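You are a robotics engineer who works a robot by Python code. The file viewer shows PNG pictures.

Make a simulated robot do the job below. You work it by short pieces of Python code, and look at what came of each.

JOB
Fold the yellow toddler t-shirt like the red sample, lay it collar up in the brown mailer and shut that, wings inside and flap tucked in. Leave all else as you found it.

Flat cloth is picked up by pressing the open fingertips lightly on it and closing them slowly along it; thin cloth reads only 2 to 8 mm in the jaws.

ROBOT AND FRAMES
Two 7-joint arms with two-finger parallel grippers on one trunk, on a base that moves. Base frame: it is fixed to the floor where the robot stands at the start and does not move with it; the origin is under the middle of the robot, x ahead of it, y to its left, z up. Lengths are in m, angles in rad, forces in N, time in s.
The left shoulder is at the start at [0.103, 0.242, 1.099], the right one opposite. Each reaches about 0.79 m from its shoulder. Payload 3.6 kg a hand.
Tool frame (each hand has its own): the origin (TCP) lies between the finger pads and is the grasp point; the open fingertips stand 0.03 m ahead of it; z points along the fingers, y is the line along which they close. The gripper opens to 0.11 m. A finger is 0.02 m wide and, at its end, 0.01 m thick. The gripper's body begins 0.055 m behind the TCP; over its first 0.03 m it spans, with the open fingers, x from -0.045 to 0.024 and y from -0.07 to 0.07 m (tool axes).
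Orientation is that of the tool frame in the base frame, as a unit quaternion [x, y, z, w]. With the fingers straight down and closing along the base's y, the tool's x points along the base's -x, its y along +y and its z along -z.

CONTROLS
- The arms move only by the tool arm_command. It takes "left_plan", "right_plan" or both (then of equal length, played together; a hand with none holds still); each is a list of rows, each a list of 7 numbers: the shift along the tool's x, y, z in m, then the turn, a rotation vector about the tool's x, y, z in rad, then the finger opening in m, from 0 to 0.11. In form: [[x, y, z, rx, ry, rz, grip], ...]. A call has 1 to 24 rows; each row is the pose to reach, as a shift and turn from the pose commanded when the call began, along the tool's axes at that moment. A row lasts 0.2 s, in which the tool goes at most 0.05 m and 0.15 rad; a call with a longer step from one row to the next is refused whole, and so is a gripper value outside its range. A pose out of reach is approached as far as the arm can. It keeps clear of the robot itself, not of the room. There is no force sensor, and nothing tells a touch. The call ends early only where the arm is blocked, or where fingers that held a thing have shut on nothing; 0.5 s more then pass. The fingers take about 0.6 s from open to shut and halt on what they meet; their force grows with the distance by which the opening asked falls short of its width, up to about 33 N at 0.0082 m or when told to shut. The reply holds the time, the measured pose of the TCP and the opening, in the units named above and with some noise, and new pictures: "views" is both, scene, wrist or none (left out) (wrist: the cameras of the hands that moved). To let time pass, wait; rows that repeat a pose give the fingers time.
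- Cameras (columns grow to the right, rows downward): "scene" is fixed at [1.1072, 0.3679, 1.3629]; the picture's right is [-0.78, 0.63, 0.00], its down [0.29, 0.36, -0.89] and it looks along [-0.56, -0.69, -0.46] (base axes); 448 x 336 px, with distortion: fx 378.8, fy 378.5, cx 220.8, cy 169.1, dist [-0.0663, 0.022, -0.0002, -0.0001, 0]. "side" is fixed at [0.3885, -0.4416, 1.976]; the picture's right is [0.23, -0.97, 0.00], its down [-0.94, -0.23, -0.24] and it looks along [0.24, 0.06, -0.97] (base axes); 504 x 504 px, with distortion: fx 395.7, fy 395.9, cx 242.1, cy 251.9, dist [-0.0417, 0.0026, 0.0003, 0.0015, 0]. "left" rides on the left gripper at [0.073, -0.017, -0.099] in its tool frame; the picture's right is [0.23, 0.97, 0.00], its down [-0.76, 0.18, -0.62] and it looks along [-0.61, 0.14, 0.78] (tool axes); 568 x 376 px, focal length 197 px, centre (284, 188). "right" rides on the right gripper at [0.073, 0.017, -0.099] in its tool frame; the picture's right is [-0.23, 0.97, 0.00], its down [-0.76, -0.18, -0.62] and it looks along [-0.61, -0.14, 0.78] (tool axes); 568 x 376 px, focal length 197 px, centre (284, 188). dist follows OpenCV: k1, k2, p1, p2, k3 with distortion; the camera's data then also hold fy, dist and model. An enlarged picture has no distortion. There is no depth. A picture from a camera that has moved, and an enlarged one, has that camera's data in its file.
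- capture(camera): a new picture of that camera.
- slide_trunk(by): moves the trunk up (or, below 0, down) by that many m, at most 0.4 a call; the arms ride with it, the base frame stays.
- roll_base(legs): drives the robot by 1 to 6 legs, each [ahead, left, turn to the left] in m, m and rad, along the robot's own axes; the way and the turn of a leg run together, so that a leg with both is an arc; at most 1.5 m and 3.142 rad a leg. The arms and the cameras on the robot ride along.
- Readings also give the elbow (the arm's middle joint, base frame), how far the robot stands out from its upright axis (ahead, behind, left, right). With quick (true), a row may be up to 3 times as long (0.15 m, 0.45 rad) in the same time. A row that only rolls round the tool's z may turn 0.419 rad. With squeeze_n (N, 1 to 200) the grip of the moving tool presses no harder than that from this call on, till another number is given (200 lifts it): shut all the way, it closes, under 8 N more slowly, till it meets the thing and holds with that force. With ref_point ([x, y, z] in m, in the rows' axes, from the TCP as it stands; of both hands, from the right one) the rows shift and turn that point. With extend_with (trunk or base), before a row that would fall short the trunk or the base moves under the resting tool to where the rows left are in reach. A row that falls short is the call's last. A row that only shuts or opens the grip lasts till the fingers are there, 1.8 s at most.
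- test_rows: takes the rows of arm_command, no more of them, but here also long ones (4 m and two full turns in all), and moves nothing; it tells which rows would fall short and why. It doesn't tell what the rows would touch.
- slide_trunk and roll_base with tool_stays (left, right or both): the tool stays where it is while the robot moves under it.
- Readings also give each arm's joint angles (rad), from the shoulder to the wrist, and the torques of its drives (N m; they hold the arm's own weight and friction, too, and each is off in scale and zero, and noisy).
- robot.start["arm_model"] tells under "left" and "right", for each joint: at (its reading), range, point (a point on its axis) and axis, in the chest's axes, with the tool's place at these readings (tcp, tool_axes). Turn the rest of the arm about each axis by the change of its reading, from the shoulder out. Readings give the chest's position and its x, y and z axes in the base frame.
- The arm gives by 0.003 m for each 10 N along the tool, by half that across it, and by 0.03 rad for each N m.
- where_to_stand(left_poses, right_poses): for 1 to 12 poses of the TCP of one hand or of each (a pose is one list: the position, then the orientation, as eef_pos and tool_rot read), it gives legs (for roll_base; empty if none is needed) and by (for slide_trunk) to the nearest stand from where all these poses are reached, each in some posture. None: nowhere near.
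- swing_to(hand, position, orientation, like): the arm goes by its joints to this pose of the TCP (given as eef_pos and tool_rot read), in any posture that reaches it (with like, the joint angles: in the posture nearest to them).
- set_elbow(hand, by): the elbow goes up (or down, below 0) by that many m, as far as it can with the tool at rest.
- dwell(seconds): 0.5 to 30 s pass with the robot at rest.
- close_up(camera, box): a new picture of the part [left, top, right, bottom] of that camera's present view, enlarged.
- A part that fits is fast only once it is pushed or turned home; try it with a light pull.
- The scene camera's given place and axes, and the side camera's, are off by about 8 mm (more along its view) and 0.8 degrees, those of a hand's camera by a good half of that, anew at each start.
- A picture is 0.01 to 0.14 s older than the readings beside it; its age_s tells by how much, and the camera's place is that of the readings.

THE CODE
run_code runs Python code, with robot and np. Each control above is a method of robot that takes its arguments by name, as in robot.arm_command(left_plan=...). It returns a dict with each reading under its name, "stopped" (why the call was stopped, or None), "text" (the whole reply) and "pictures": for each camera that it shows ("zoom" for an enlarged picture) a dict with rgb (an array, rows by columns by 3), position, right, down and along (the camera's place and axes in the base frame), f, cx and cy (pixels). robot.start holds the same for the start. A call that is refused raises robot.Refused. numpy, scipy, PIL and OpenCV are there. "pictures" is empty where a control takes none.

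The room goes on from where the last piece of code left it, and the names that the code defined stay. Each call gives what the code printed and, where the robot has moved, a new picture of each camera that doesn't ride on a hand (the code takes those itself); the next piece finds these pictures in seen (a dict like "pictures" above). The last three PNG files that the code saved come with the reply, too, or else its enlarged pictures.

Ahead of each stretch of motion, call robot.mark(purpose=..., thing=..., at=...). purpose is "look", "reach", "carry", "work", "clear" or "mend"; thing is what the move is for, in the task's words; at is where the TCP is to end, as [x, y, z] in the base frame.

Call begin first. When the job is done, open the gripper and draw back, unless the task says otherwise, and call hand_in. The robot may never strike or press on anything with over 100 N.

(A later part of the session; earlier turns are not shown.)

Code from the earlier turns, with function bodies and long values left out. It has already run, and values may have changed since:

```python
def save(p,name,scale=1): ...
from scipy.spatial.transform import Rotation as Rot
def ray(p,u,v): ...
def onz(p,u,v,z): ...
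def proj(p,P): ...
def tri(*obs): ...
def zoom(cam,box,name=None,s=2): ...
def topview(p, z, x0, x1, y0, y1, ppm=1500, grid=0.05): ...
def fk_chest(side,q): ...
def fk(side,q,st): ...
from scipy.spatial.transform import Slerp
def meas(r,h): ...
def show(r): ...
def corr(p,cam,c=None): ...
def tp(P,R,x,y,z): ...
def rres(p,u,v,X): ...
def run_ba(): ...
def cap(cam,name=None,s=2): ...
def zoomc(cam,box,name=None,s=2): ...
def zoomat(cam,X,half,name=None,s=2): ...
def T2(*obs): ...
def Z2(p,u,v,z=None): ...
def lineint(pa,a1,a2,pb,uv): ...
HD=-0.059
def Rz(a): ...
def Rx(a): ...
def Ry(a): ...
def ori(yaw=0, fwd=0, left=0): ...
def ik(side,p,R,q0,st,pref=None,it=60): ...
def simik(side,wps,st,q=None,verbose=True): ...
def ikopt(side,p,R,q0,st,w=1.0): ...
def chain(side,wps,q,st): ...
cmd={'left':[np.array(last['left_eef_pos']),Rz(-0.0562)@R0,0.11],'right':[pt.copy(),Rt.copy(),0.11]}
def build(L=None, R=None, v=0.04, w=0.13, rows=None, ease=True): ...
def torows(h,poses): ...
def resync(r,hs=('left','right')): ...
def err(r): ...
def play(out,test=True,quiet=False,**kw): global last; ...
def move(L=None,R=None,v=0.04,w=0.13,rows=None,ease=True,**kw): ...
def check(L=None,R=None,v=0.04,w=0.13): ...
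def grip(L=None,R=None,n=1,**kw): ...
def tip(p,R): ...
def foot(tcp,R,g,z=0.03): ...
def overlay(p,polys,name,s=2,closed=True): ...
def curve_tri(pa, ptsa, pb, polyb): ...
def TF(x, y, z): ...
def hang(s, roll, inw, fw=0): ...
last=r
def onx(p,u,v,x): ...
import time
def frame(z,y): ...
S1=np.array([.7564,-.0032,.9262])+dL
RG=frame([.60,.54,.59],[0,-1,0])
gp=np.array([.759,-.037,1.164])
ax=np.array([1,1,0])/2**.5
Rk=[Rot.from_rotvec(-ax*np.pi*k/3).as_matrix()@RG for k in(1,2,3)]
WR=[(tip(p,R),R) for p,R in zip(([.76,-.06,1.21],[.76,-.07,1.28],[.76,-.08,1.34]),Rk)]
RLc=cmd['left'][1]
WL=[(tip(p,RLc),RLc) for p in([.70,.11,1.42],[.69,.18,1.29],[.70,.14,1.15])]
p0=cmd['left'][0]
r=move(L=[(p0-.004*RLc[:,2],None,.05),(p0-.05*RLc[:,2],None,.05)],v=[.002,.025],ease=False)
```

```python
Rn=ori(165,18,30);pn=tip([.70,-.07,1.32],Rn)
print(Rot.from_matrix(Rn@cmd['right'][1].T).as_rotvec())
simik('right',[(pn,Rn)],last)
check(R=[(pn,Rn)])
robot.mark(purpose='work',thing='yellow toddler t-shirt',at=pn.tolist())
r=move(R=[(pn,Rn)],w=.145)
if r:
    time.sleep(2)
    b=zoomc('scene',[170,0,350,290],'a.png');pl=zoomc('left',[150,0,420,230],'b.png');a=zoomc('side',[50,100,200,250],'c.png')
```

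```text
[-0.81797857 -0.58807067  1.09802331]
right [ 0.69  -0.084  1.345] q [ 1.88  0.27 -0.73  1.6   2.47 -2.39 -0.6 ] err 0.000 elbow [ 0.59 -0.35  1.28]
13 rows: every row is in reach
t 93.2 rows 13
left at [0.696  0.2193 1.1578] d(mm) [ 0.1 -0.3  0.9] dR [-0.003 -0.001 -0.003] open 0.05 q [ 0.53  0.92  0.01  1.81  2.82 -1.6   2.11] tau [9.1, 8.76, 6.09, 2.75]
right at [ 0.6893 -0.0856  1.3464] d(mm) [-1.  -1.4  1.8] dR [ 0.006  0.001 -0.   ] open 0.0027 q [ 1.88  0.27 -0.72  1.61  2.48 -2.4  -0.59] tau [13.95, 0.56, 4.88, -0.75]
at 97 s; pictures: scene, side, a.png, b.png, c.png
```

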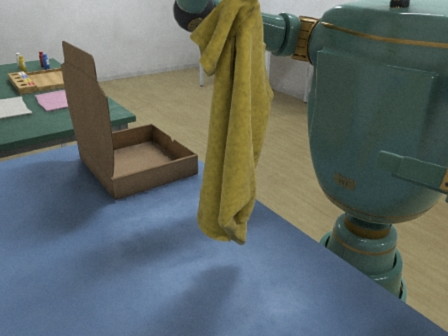

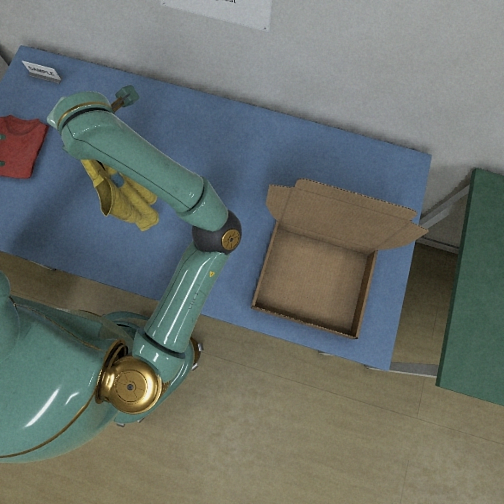

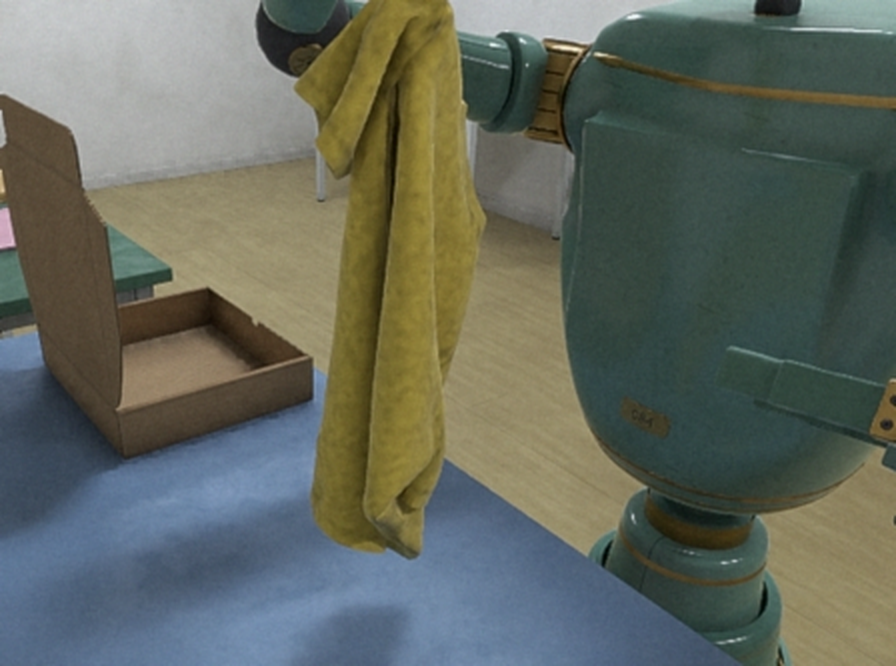

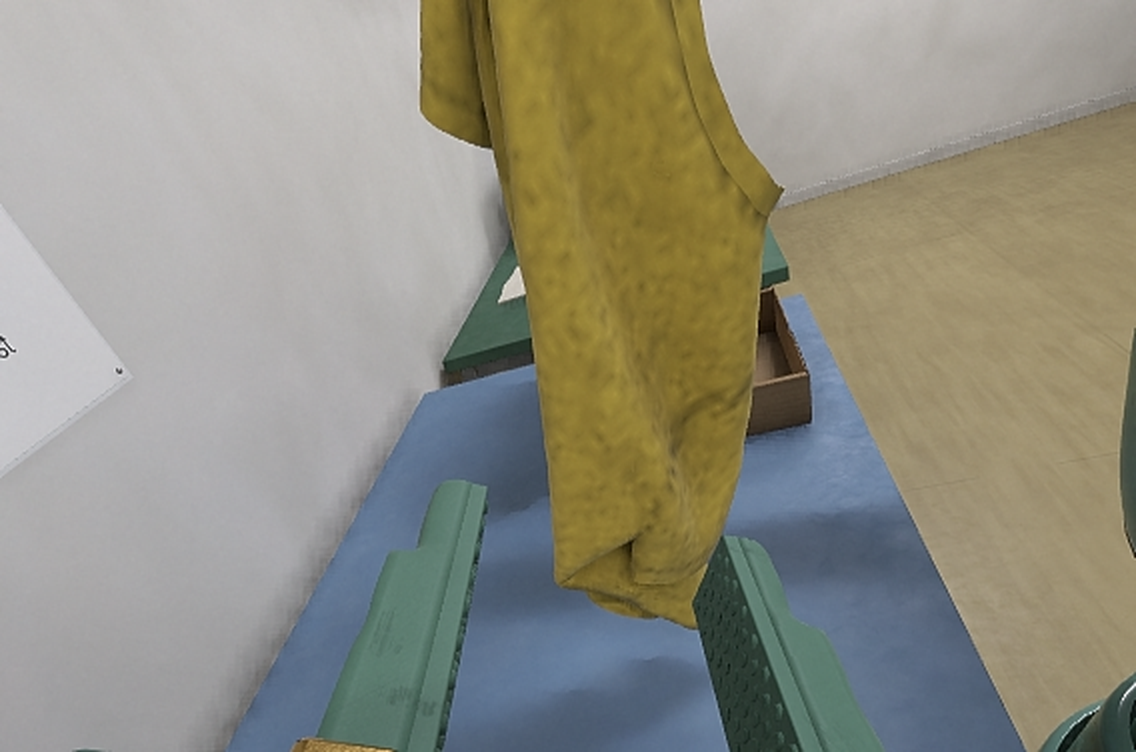

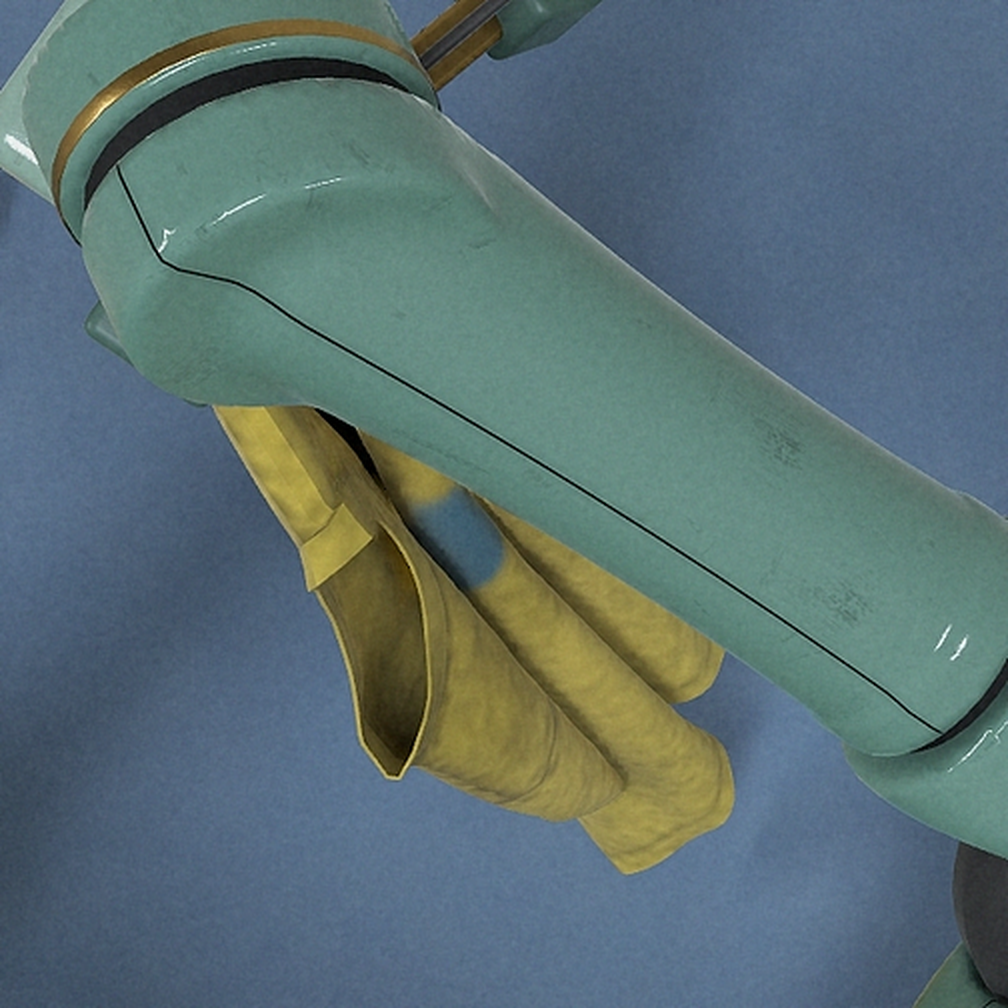

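```python
print('collar tip',T2((pl,783,190),(a,393,778),(b,485,222)))
print('collar base',T2((pl,765,218),(a,415,765)))
print('S2',T2((pl,752,392),(a,530,810)))
curve_tri(a,[(470,787),(500,800),(530,812),(570,821)],pl,[(765,218),(757,320),(750,400),(740,480),(722,535),(700,570)])
pl_=zoomat('left',[.65,-.04,1.08],.1,'a.png');b_=zoomat('scene',[.66,-.05,1.06],.1,'b.png');a_=zoomat('side',[.65,-.06,1.08],.07,'c.png')
```

```text
collar tip (array([ 0.6015, -0.0879,  1.1468]), [0.0037, 0.004, 0.0046])
collar base (array([ 0.6123, -0.0898,  1.1328]), [0.0023, 0.0023])
S2 (array([ 0.6288, -0.0966,  1.0352]), [0.0044, 0.0044])
(470, 787) [731. 507.] (array([ 0.6506, -0.0514,  0.9819]), [0.0, 0.0])
(500, 800) [730. 510.] (array([ 0.6505, -0.0613,  0.9729]), [0.0, 0.0])
(530, 812) [730. 512.] (array([ 0.6506, -0.0713,  0.9638]), [0.0001, 0.0001])
(570, 821) [723. 533.] (array([ 0.6568, -0.08  ,  0.9403]), [0.0, 0.0])
at 98 s; pictures: a.png, b.png, c.png
```

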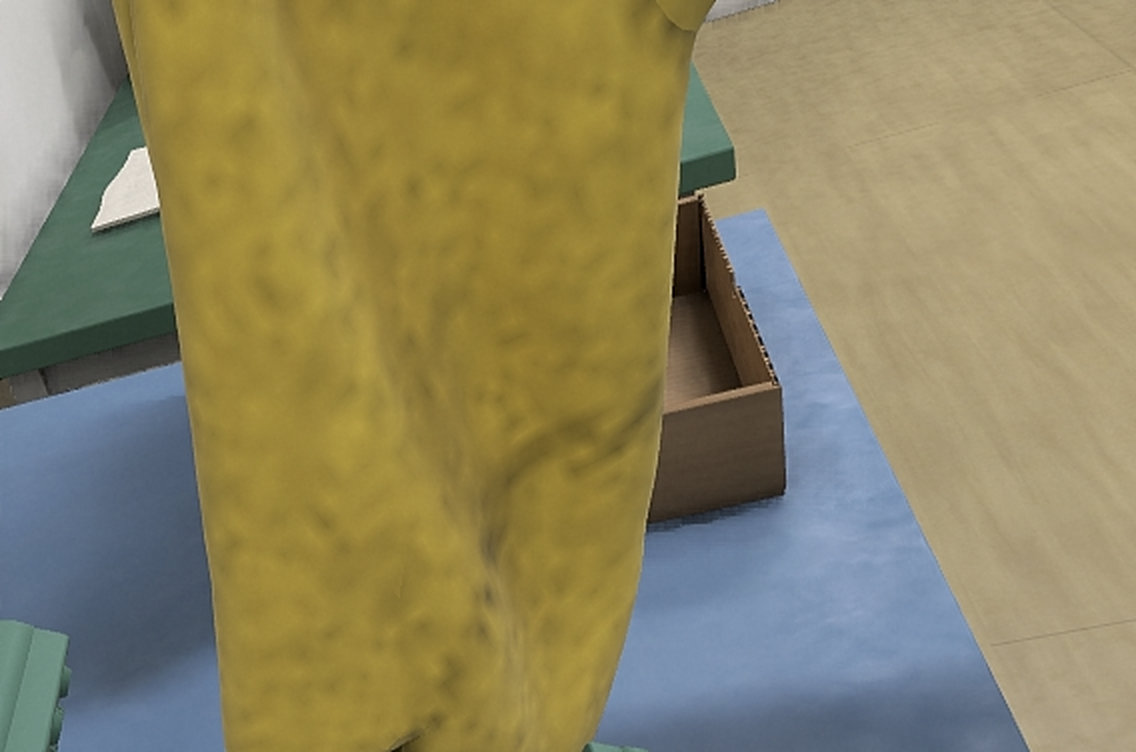

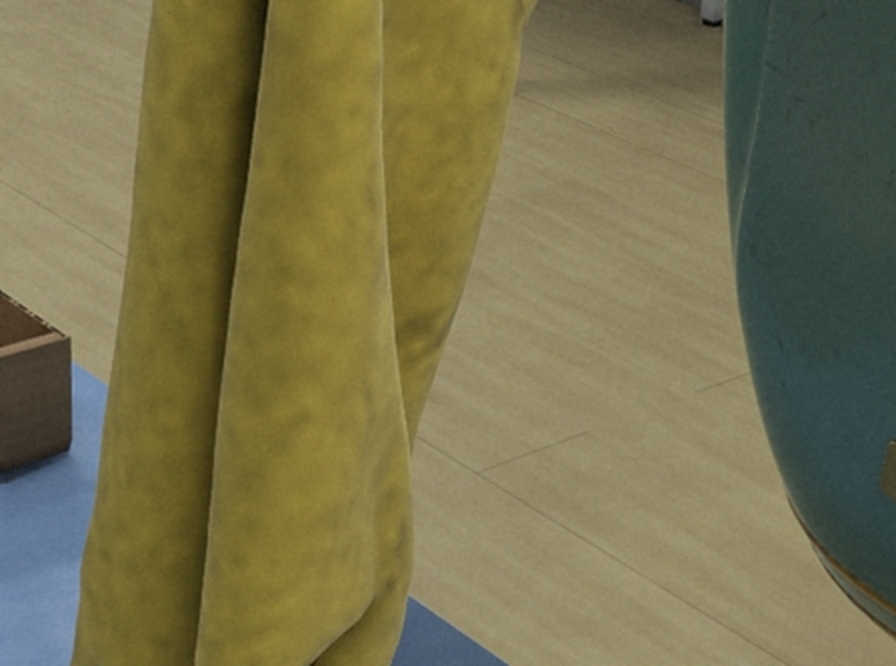

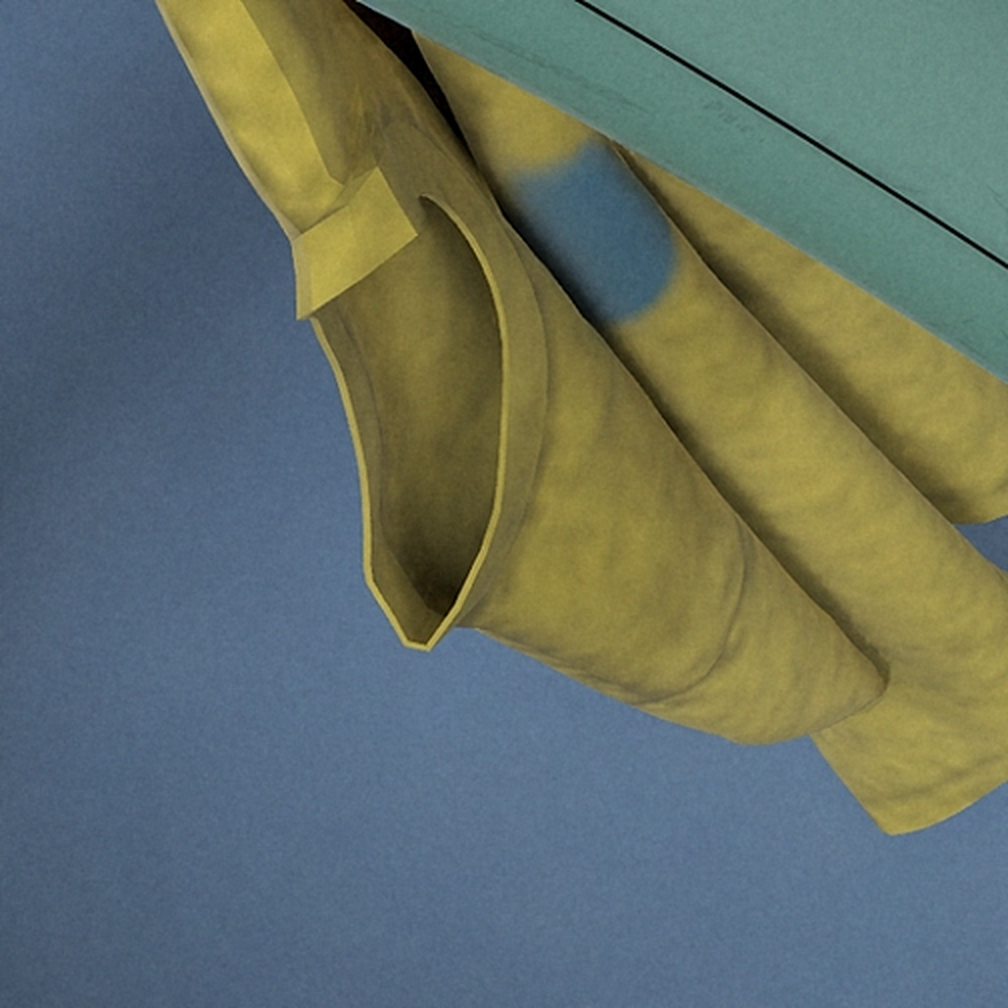

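```python
Rn2=Rz(np.radians(-58))@Rn;tR=np.array([.76,-.07,1.37]);pn2=tip(tR,Rn2)
S2e=tR+Rz(np.radians(-58))@(np.array([.625,-.095,1.04])-[.70,-.07,1.32]);print(S2e)
az=np.radians(-45);dLg=np.array([np.cos(az),np.sin(az),0.1]);RLg=frame(dLg,[-np.sin(az),np.cos(az),0])
if RLg[2,0]>0: RLg=RLg@Rz(np.pi)
print(RLg.round(2))
rel=Rot.from_matrix(cmd['left'][1].T@RLg);print(rel.as_rotvec())
preL=tip(S2e,RLg)-.085*RLg[:,2]
for sg in(1,-1):
    Rm=frame(cmd['left'][1][:,2]+RLg[:,2],(RLg@Rz(sg*np.pi/2))[:,1])
    print(sg);simik('left',[((cmd['left'][0]+preL)/2,Rm),(preL,RLg),(preL+.1*RLg[:,2],RLg),(tip([.8,.06,1.28],ori(-80,25,-25)),ori(-80,25,-25))],last)
simik('right',[(pn2,Rn2)],last)
```

```text
[ 0.69905485 -0.01964437  1.09      ]
[[ 0.07  0.71  0.7 ]
 [-0.07  0.71 -0.7 ]
 [-1.    0.    0.1 ]]
[-0.02103541 -1.01283494  2.4664898 ]
1
left [0.657 0.14  1.118] q [ 0.13  1.27 -0.32  2.41  2.84 -0.16  2.98] err 0.061 elbow [0.36 0.5  1.1 ]
left [0.618 0.061 1.079] q [-0.06  0.14 -0.58  2.49  2.84  0.72  2.98] err 0.142 elbow [0.29 0.24 0.89]
left [ 0.689 -0.009  1.089] q [ 0.2   0.09 -0.6   2.46  2.84  1.01  2.98] err 0.136 elbow [0.37 0.22 0.89]
left [0.788 0.073 1.304] q [ 1.59  0.19 -0.36  1.5   2.84  2.84  1.3 ] err 0.096 elbow [0.63 0.24 1.19]
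-1
left [0.657 0.14  1.118] q [ 0.2   0.35  0.3   2.33  2.07 -1.46  1.32] err 0.000 elbow [0.37 0.32 0.91]
left [0.618 0.061 1.079] q [-0.17 -0.17  0.05  2.49  1.46 -1.17 -0.62] err 0.038 elbow [0.25 0.16 0.9 ]
left [ 0.689 -0.009  1.089] q [ 0.05 -0.26 -0.17  2.36  1.04 -1.12 -0.43] err 0.032 elbow [0.32 0.13 0.9 ]
left [0.788 0.073 1.304] q [ 1.69  0.37 -0.58  1.52  2.3  -2.54  0.59] err 0.000 elbow [0.62 0.29 1.22]
right [ 0.743 -0.069  1.395] q [ 2.31  0.09 -1.22  1.19  2.36 -2.42  0.14] err 0.000 elbow [ 0.54 -0.29  1.39]
at 98 s; pictures: none, as the robot has not moved
```

```python
rot=np.radians(-78)
Rn2=Rz(rot)@Rn;tR=np.array([.79,-.10,1.34]);pn2=tip(tR,Rn2)
S2e=tR+Rz(rot)@(np.array([.625,-.095,1.04])-[.70,-.07,1.32]);print(S2e)
az=np.radians(-60);dLg=np.array([np.cos(az),np.sin(az),0.0]);RLg=frame(dLg,[-np.sin(az),np.cos(az),0])
if RLg[2,0]>0: RLg=RLg@Rz(np.pi)
preL=tip(S2e,RLg)-.085*RLg[:,2]
Rm=frame(cmd['left'][1][:,2]+RLg[:,2],(RLg@Rz(-np.pi/2))[:,1])
simik('left',[((cmd['left'][0]+preL)/2,Rm),(preL,RLg),(preL+.1*RLg[:,2],RLg),(tip([.8,.06,1.28],ori(-80,25,-25)),ori(-80,25,-25))],last)
simik('right',[(pn2,Rn2)],last)
WL=[((cmd['left'][0]+preL)/2,Rm,.05),(preL,RLg,.05)]
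WR=[((cmd['right'][0]+pn2)/2,Rz(rot/2)@Rn),(pn2,Rn2)]
check(L=WL,R=WR,w=.145)
```

```text
[ 0.74995293 -0.03183672  1.06      ]
left [0.694 0.144 1.108] q [ 0.36  0.41  0.21  2.1   2.21 -1.58  1.3 ] err 0.000 elbow [0.42 0.34 0.93]
left [0.692 0.068 1.06 ] q [ 0.21 -0.19  0.25  2.25  1.72 -1.73 -0.34] err 0.000 elbow [0.37 0.16 0.9 ]
left [ 0.742 -0.019  1.06 ] q [ 0.33 -0.38  0.1   2.05  1.42 -1.61 -0.49] err 0.000 elbow [0.4  0.09 0.92]
left [0.788 0.073 1.304] q [ 1.68  0.36 -0.57  1.52  2.31 -2.57  0.61] err 0.000 elbow [0.62 0.29 1.22]
right [ 0.774 -0.093  1.365] q [ 2.32  0.06 -1.4   1.1   2.37 -2.45  0.39] err 0.000 elbow [ 0.55 -0.28  1.39]
22 rows: every row is in reach
at 98 s; pictures: scene, side
```

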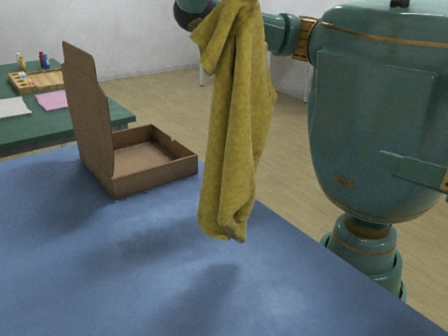

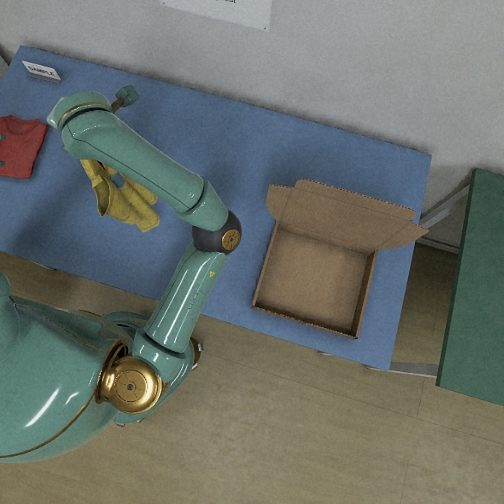

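```python
robot.mark(purpose='reach',thing='yellow toddler t-shirt',at=tip(S2e,RLg).tolist())
r=move(L=WL,R=WR,w=.145)
if r:
    print(last['left_elbow']);time.sleep(2)
    b=zoomat('scene',S2e+[0,0,.04],.12,'a.png');pl=zoomat('left',S2e+[0,0,.04],.11,'b.png');a=zoomat('side',S2e+[0,0,.04],.09,'c.png')
```

```text
t 102.5 rows 22
left at [0.692  0.0683 1.0608] d(mm) [-0.5  0.5  0.8] dR [-0.     0.     0.001] open 0.05 q [ 0.19 -0.09  0.19  2.26  1.71 -1.6  -0.35] tau [7.32, -0.77, -0.69, 4.9]
right at [ 0.7728 -0.0938  1.3669] d(mm) [-1.3 -0.3  2.3] dR [-0.001 -0.004 -0.001] open 0.0027 q [ 2.33  0.06 -1.4   1.1   2.38 -2.45  0.39] tau [13.77, 3.5, 5.27, -2.71]
[0.366, 0.186, 0.892]
at 103 s; pictures: scene, side, a.png, b.png, c.png
```

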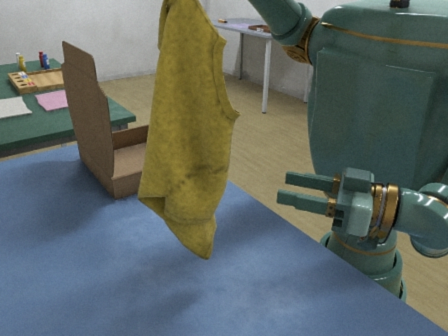

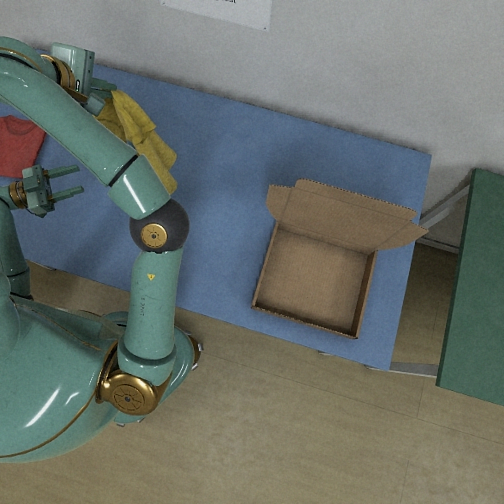

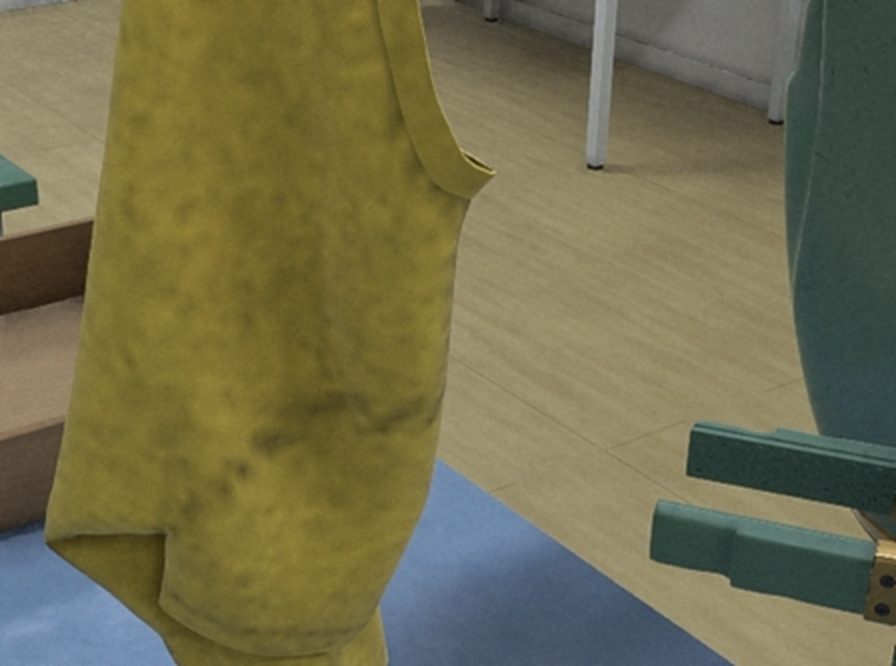

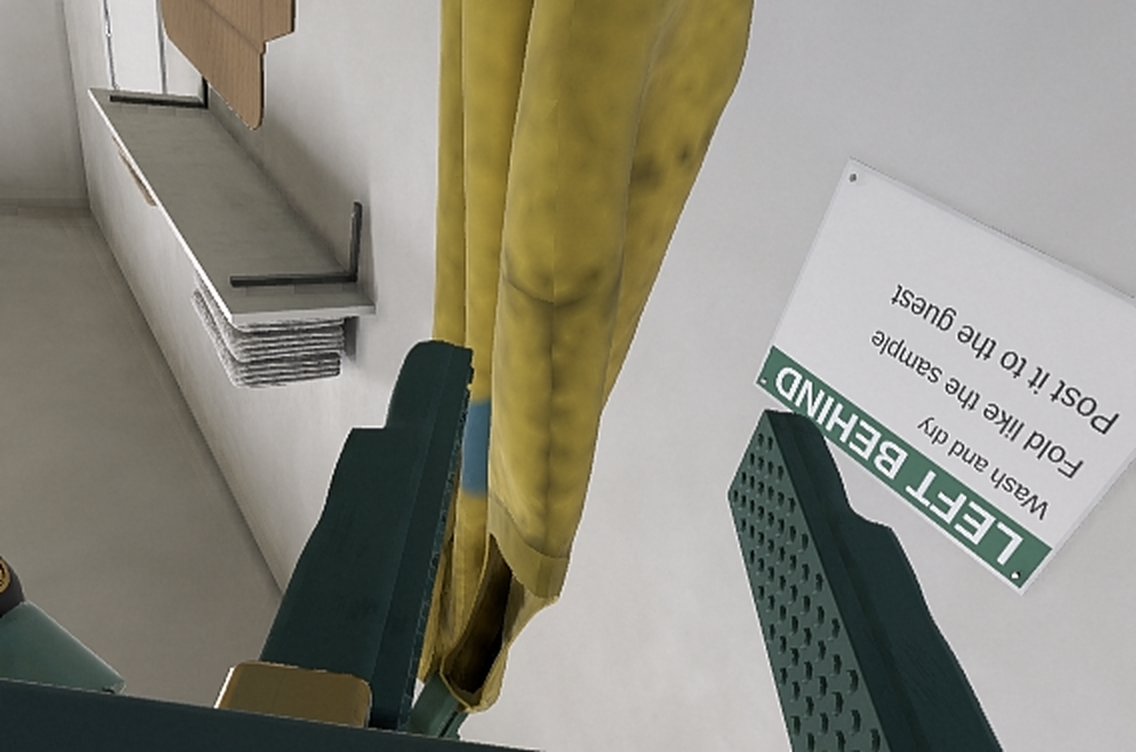

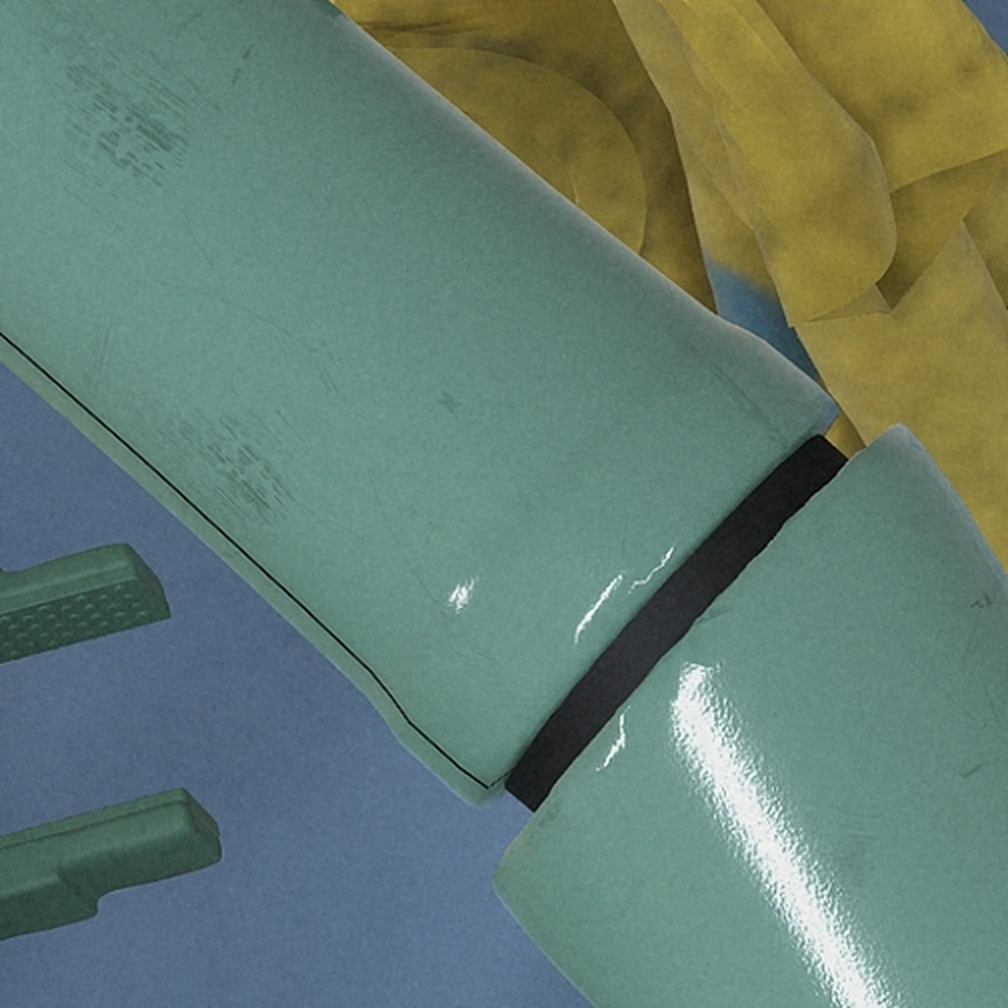

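```python
S2,res=T2((pl,553,303),(b,441,412));print(S2,res,T2((pl,545,556),(b,470,198)))
gp=S2+.022*RLg[:,2]+[0,0,.002]
r=move(L=[(tip(gp,RLg)-.04*RLg[:,2],None,.055),(tip(gp,RLg),None,.055)],v=.025)
z=zoomat('left',S2,.07,'a.png')
r=grip(L=0,n=4)
z=zoomat('left',S2,.07,'b.png');b=zoomat('scene',S2,.08,'c.png')
```

```text
[ 0.7454 -0.0354  1.0727] [0.007, 0.007] (array([ 0.7511, -0.02  ,  1.1584]), [0.0019, 0.0019])
t 104.8 rows 5
left at [ 0.7405 -0.0294  1.0759] d(mm) [-0.9 -0.9  1.2] dR [-0.002  0.003 -0.005] open 0.0559 q [ 0.35 -0.13 -0.11  2.07  1.36 -1.32 -0.36] tau [8.58, -2.99, -0.34, 5.64]
right at [ 0.7729 -0.0941  1.3665] d(mm) [-1.2 -0.6  1.9] dR [ 0.002 -0.001  0.001] open 0.0027 q [ 2.33  0.06 -1.4   1.1   2.38 -2.45  0.39] tau [14.04, 3.32, 4.76, -2.58]
t 111.6 rows 4
left at [ 0.741  -0.0293  1.0754] d(mm) [-0.4 -0.8  0.7] dR [ 0.002  0.001 -0.006] open 0.0025 q [ 0.35 -0.12 -0.11  2.07  1.36 -1.32 -0.36] tau [9.24, -2.96, -0.53, 5.28]
right at [ 0.773  -0.0942  1.3665] d(mm) [-1.1 -0.7  1.9] dR [0.001 0.001 0.   ] open 0.0027 q [ 2.33  0.06 -1.4   1.1   2.38 -2.45  0.39] tau [14.17, 2.83, 4.92, -2.59]
at 112 s; pictures: scene, side, a.png, b.png, c.png
```

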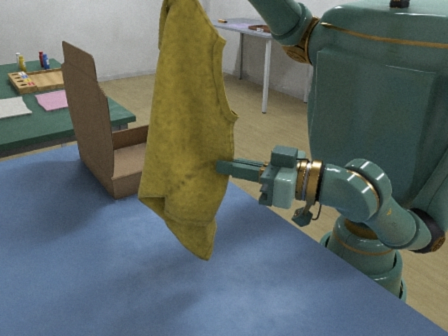

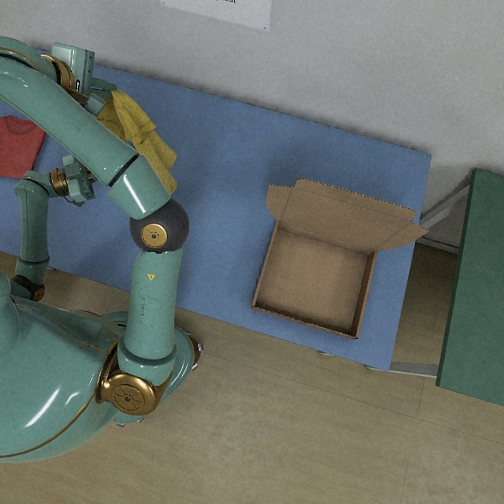

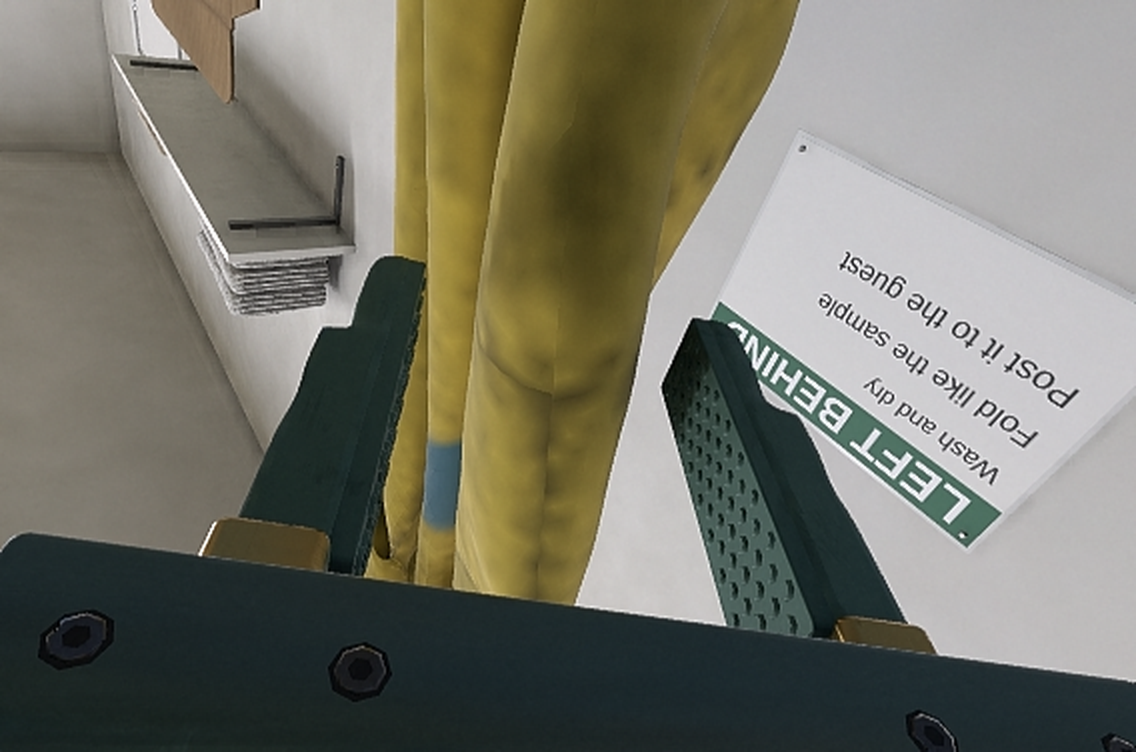

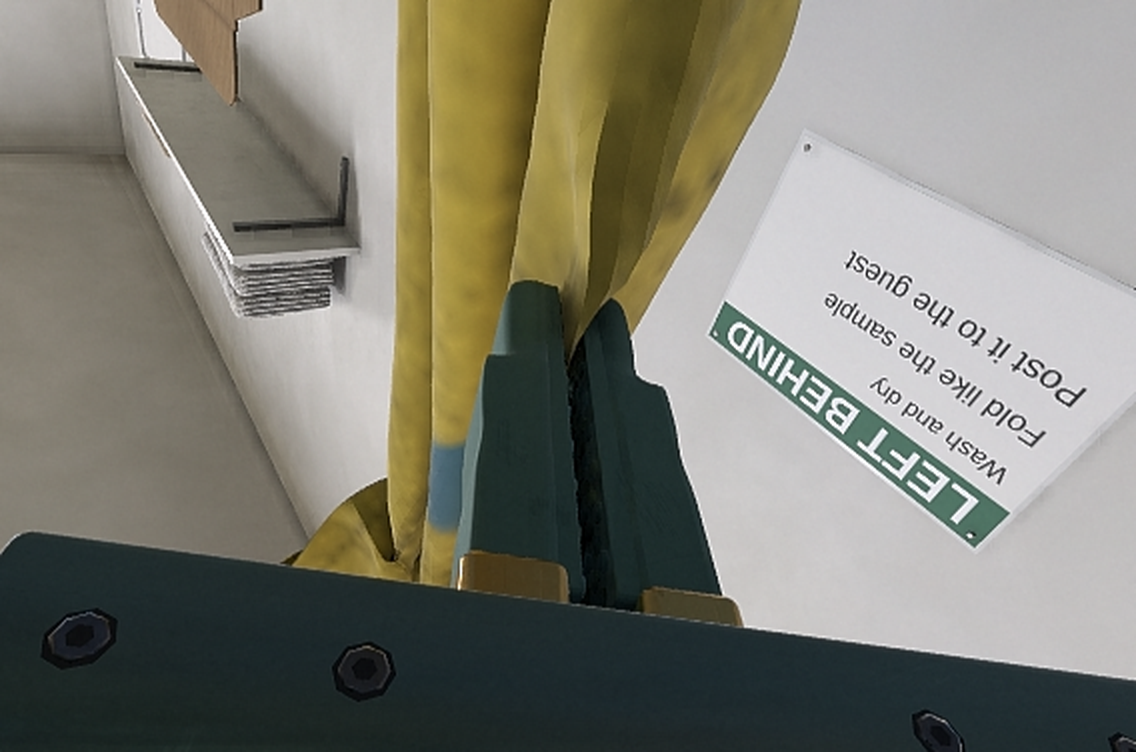

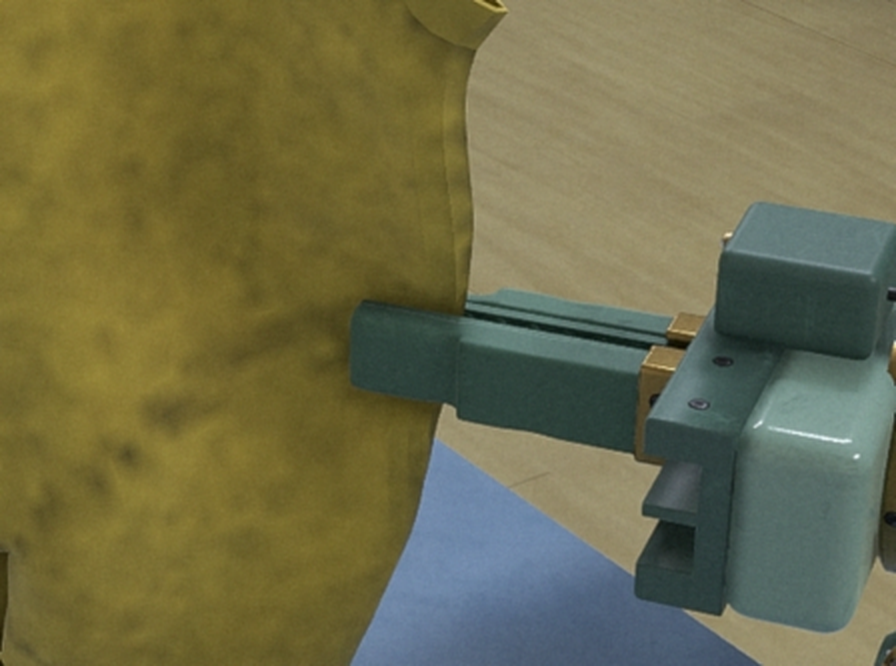

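```python
O=np.array([.2418,-.0237,0])
def W(u,v,z): return O+Rz(HD)@np.array([u,v,z])
def toW(p): return (Rz(-HD)@(np.array(p)-O)).round(4)
def tips(h): return cmd[h][0]+.03*cmd[h][1][:,2]
print(toW(tips('left')),toW(tips('right')))
RL2,RR2=ori(-90,55,-15),ori(90,55,15)
sl=Slerp([0,1],Rot.from_matrix([cmd['left'][1],RL2]));sr=Slerp([0,1],Rot.from_matrix([cmd['right'][1],RR2]))
c0=(toW(tips('left'))+toW(tips('right')))/2;d0=toW(tips('left'))-toW(tips('right'));d0/=np.linalg.norm(d0)
WL=[];WR=[]
for s,half in((.33,.127),(.66,.127),(1,.130)):
    d=(1-s)*d0+s*np.array([0,1,0]);d/=np.linalg.norm(d);c=(1-s)*c0+s*np.array([.74,0,1.26])
    a_,b_=sl(s).as_matrix(),sr(s).as_matrix()
    WL.append((tip(W(*(c+half*d)),a_),a_));WR.append((tip(W(*(c-half*d)),b_),b_))
simik('left',WL,last);simik('right',WR,last)
check(L=WL,R=WR)
robot.mark(purpose='carry',thing='yellow toddler t-shirt',at=WL[-1][0].tolist())
r=move(L=WL,R=WR,v=.03)
if r:
    time.sleep(2);pl=cap('left','a.png');pr=cap('right','b.png');a=zoomc('side',[20,20,220,220],'c.png')
```

```text
[ 5.1550e-01 -4.0000e-04  1.0747e+00] [ 0.5517 -0.0438  1.34  ]
left [0.814 0.02  1.128] q [ 0.74  0.07 -0.13  1.95  1.3  -1.6  -0.22] err 0.000 elbow [0.52 0.22 0.96]
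left [0.889 0.061 1.203] q [ 1.15  0.16 -0.23  1.66  1.26 -1.82 -0.29] err 0.000 elbow [0.6  0.24 1.06]
left [0.964 0.07  1.276] q [ 1.53  0.11 -0.41  1.18  1.02 -1.76 -0.6 ] err 0.000 elbow [0.63 0.22 1.17]
right [ 0.832 -0.142  1.352] q [ 2.12  0.21 -1.2   1.18  1.95 -2.22  0.13] err 0.000 elbow [ 0.57 -0.32  1.34]
right [ 0.888 -0.187  1.316] q [ 1.92  0.34 -1.08  1.26  1.6  -1.88 -0.15] err 0.000 elbow [ 0.58 -0.37  1.28]
right [ 0.948 -0.202  1.276] q [ 1.76  0.37 -1.01  1.18  1.35 -1.45 -0.43] err 0.000 elbow [ 0.59 -0.38  1.23]
12 rows: every row is in reach
t 115.4 rows 11
left at [0.9633 0.0687 1.2775] d(mm) [-1.  -1.8  1.2] dR [-0.004  0.003 -0.006] open 0.0025 q [ 1.54  0.11 -0.41  1.18  1.03 -1.77 -0.59] tau [17.8, -0.97, 2.75, 4.3]
right at [ 0.947  -0.2025  1.2773] d(mm) [-1.2 -0.2  1. ] dR [ 0.005  0.002 -0.001] open 0.0027 q [ 1.76  0.37 -1.    1.19  1.35 -1.47 -0.42] tau [18.26, 0.02, 5.73, 1.65]
at 118 s; pictures: scene, side, a.png, b.png, c.png
```

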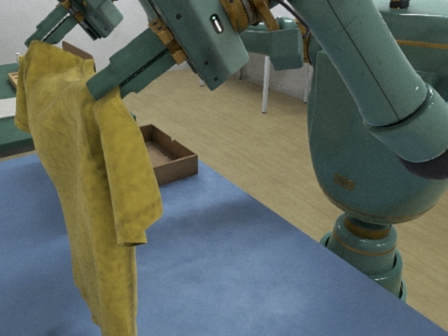

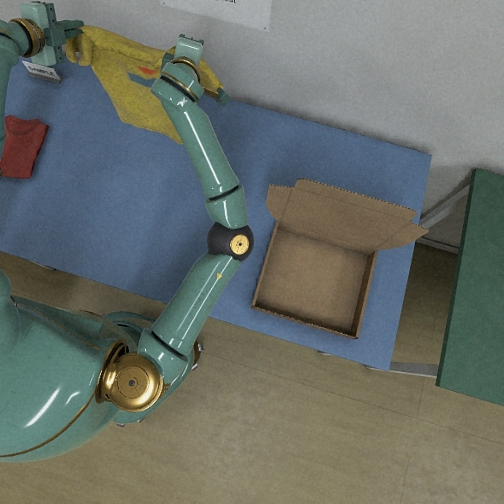

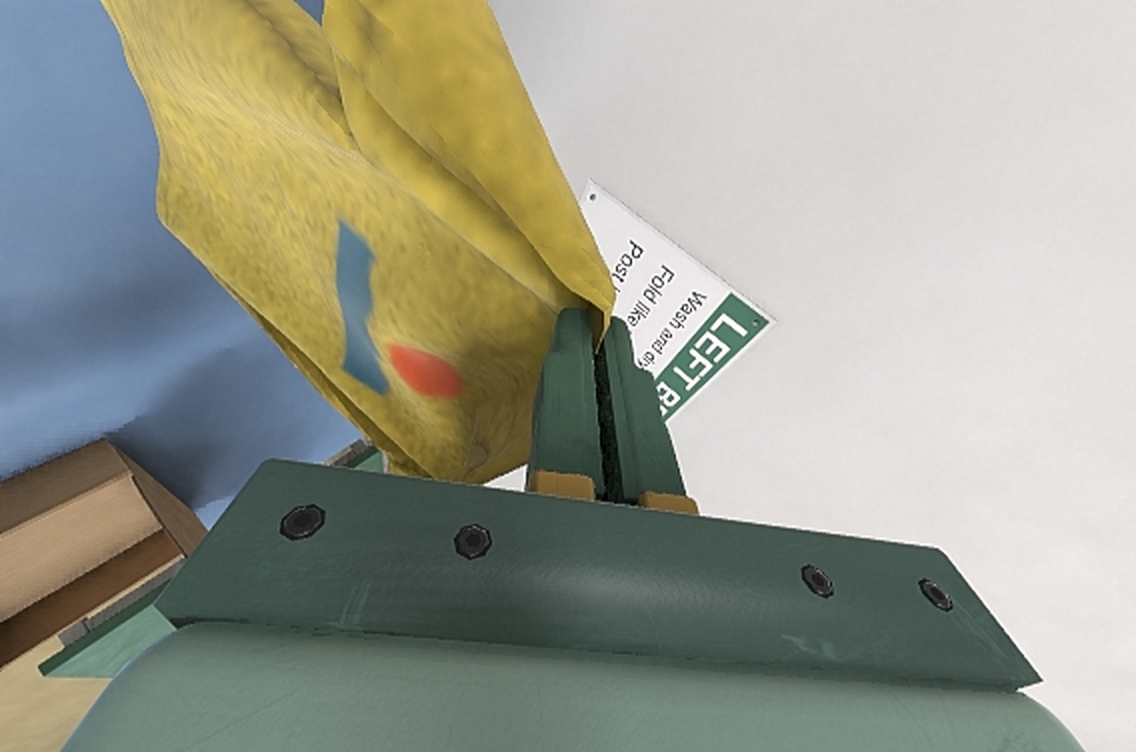

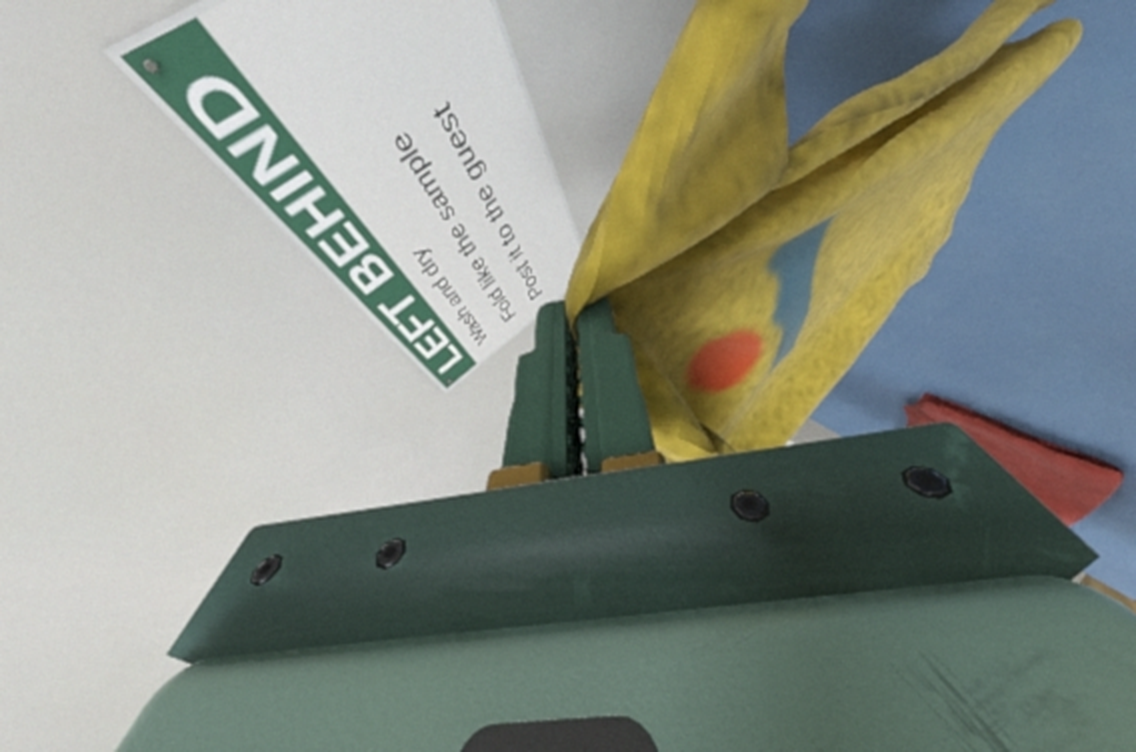

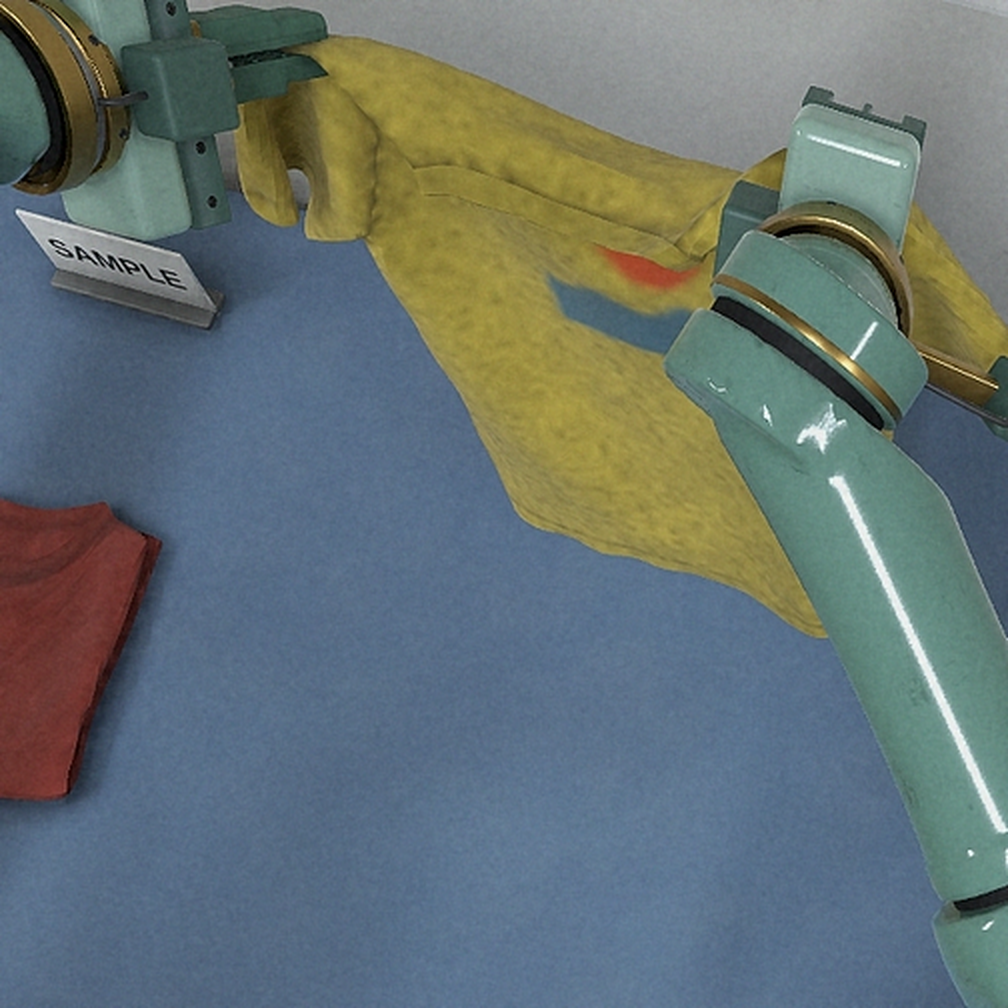

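```python
def pair(u,z,fw,tl,tr,half=.131,yl=-90,yr=90,v0=0):
    a_,b_=ori(yl,fw,tl),ori(yr,fw,tr)
    return (tip(W(u,v0+half,z),a_),a_),(tip(W(u,v0-half,z),b_),b_)
PP=[pair(.765,1.22,55,0,15),pair(.75,1.18,55,8,15),pair(.645,1.09,55,10,15),pair(.535,.98,50,10,15),pair(.46,.91,42,10,15)]
PP2=[pair(.38,.84,24,5,18),pair(.31,.815,5,-5,22)]
WL,WR=[p[0] for p in PP],[p[1] for p in PP]
simik('left',WL+[p[0] for p in PP2],last);simik('right',WR+[p[1] for p in PP2],last)
check(L=WL+[p[0] for p in PP2],R=WR+[p[1] for p in PP2])
```

```text
left [0.989 0.063 1.237] q [ 1.56  0.07 -0.57  1.04  0.82 -1.69 -0.61] err 0.000 elbow [0.63 0.2  1.18]
left [0.974 0.061 1.197] q [ 1.45  0.07 -0.64  1.17  0.73 -1.79 -0.51] err 0.000 elbow [0.63 0.2  1.15]
left [0.869 0.066 1.107] q [ 1.05  0.16 -0.64  1.77  0.71 -2.14 -0.27] err 0.000 elbow [0.58 0.23 1.03]
left [0.761 0.072 0.999] q [ 0.66  0.22 -0.71  2.12  0.64 -2.28 -0.11] err 0.000 elbow [0.5  0.25 0.94]
left [0.689 0.076 0.932] q [ 0.43  0.24 -0.75  2.24  0.62 -2.36 -0.04] err 0.000 elbow [0.43 0.26 0.91]
left [0.617 0.083 0.867] q [ 0.18  0.17 -0.62  2.28  0.82 -2.5  -0.02] err 0.000 elbow [0.36 0.25 0.89]
left [0.557 0.092 0.845] q [-0.07 -0.26 -0.22  2.32  1.03 -2.84 -0.26] err 0.000 elbow [0.28 0.13 0.9 ]
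right [ 0.973 -0.205  1.236] q [ 1.7   0.34 -1.01  1.1   1.27 -1.34 -0.51] err 0.000 elbow [ 0.59 -0.37  1.21]
right [ 0.958 -0.204  1.196] q [ 1.6   0.41 -1.04  1.26  1.21 -1.32 -0.42] err 0.000 elbow [ 0.58 -0.39  1.18]
right [ 0.853 -0.198  1.106] q [ 1.36  0.65 -1.09  1.86  1.05 -1.43 -0.04] err 0.000 elbow [ 0.54 -0.45  1.12]
right [ 0.745 -0.191  0.998] q [ 1.09  0.8  -1.18  2.22  0.85 -1.5   0.22] err 0.000 elbow [ 0.48 -0.49  1.07]
right [ 0.673 -0.187  0.931] q [ 0.93  0.85 -1.26  2.34  0.78 -1.54  0.32] err 0.000 elbow [ 0.45 -0.5   1.05]
right [ 0.601 -0.185  0.866] q [ 0.84  0.92 -1.33  2.35  0.93 -1.42  0.26] err 0.000 elbow [ 0.42 -0.51  1.04]
right [ 0.54  -0.184  0.843] q [ 0.84  0.98 -1.37  2.33  1.25 -1.32  0.13] err 0.000 elbow [ 0.41 -0.52  1.05]
19 rows: every row is in reach
at 118 s; pictures: scene, side
```

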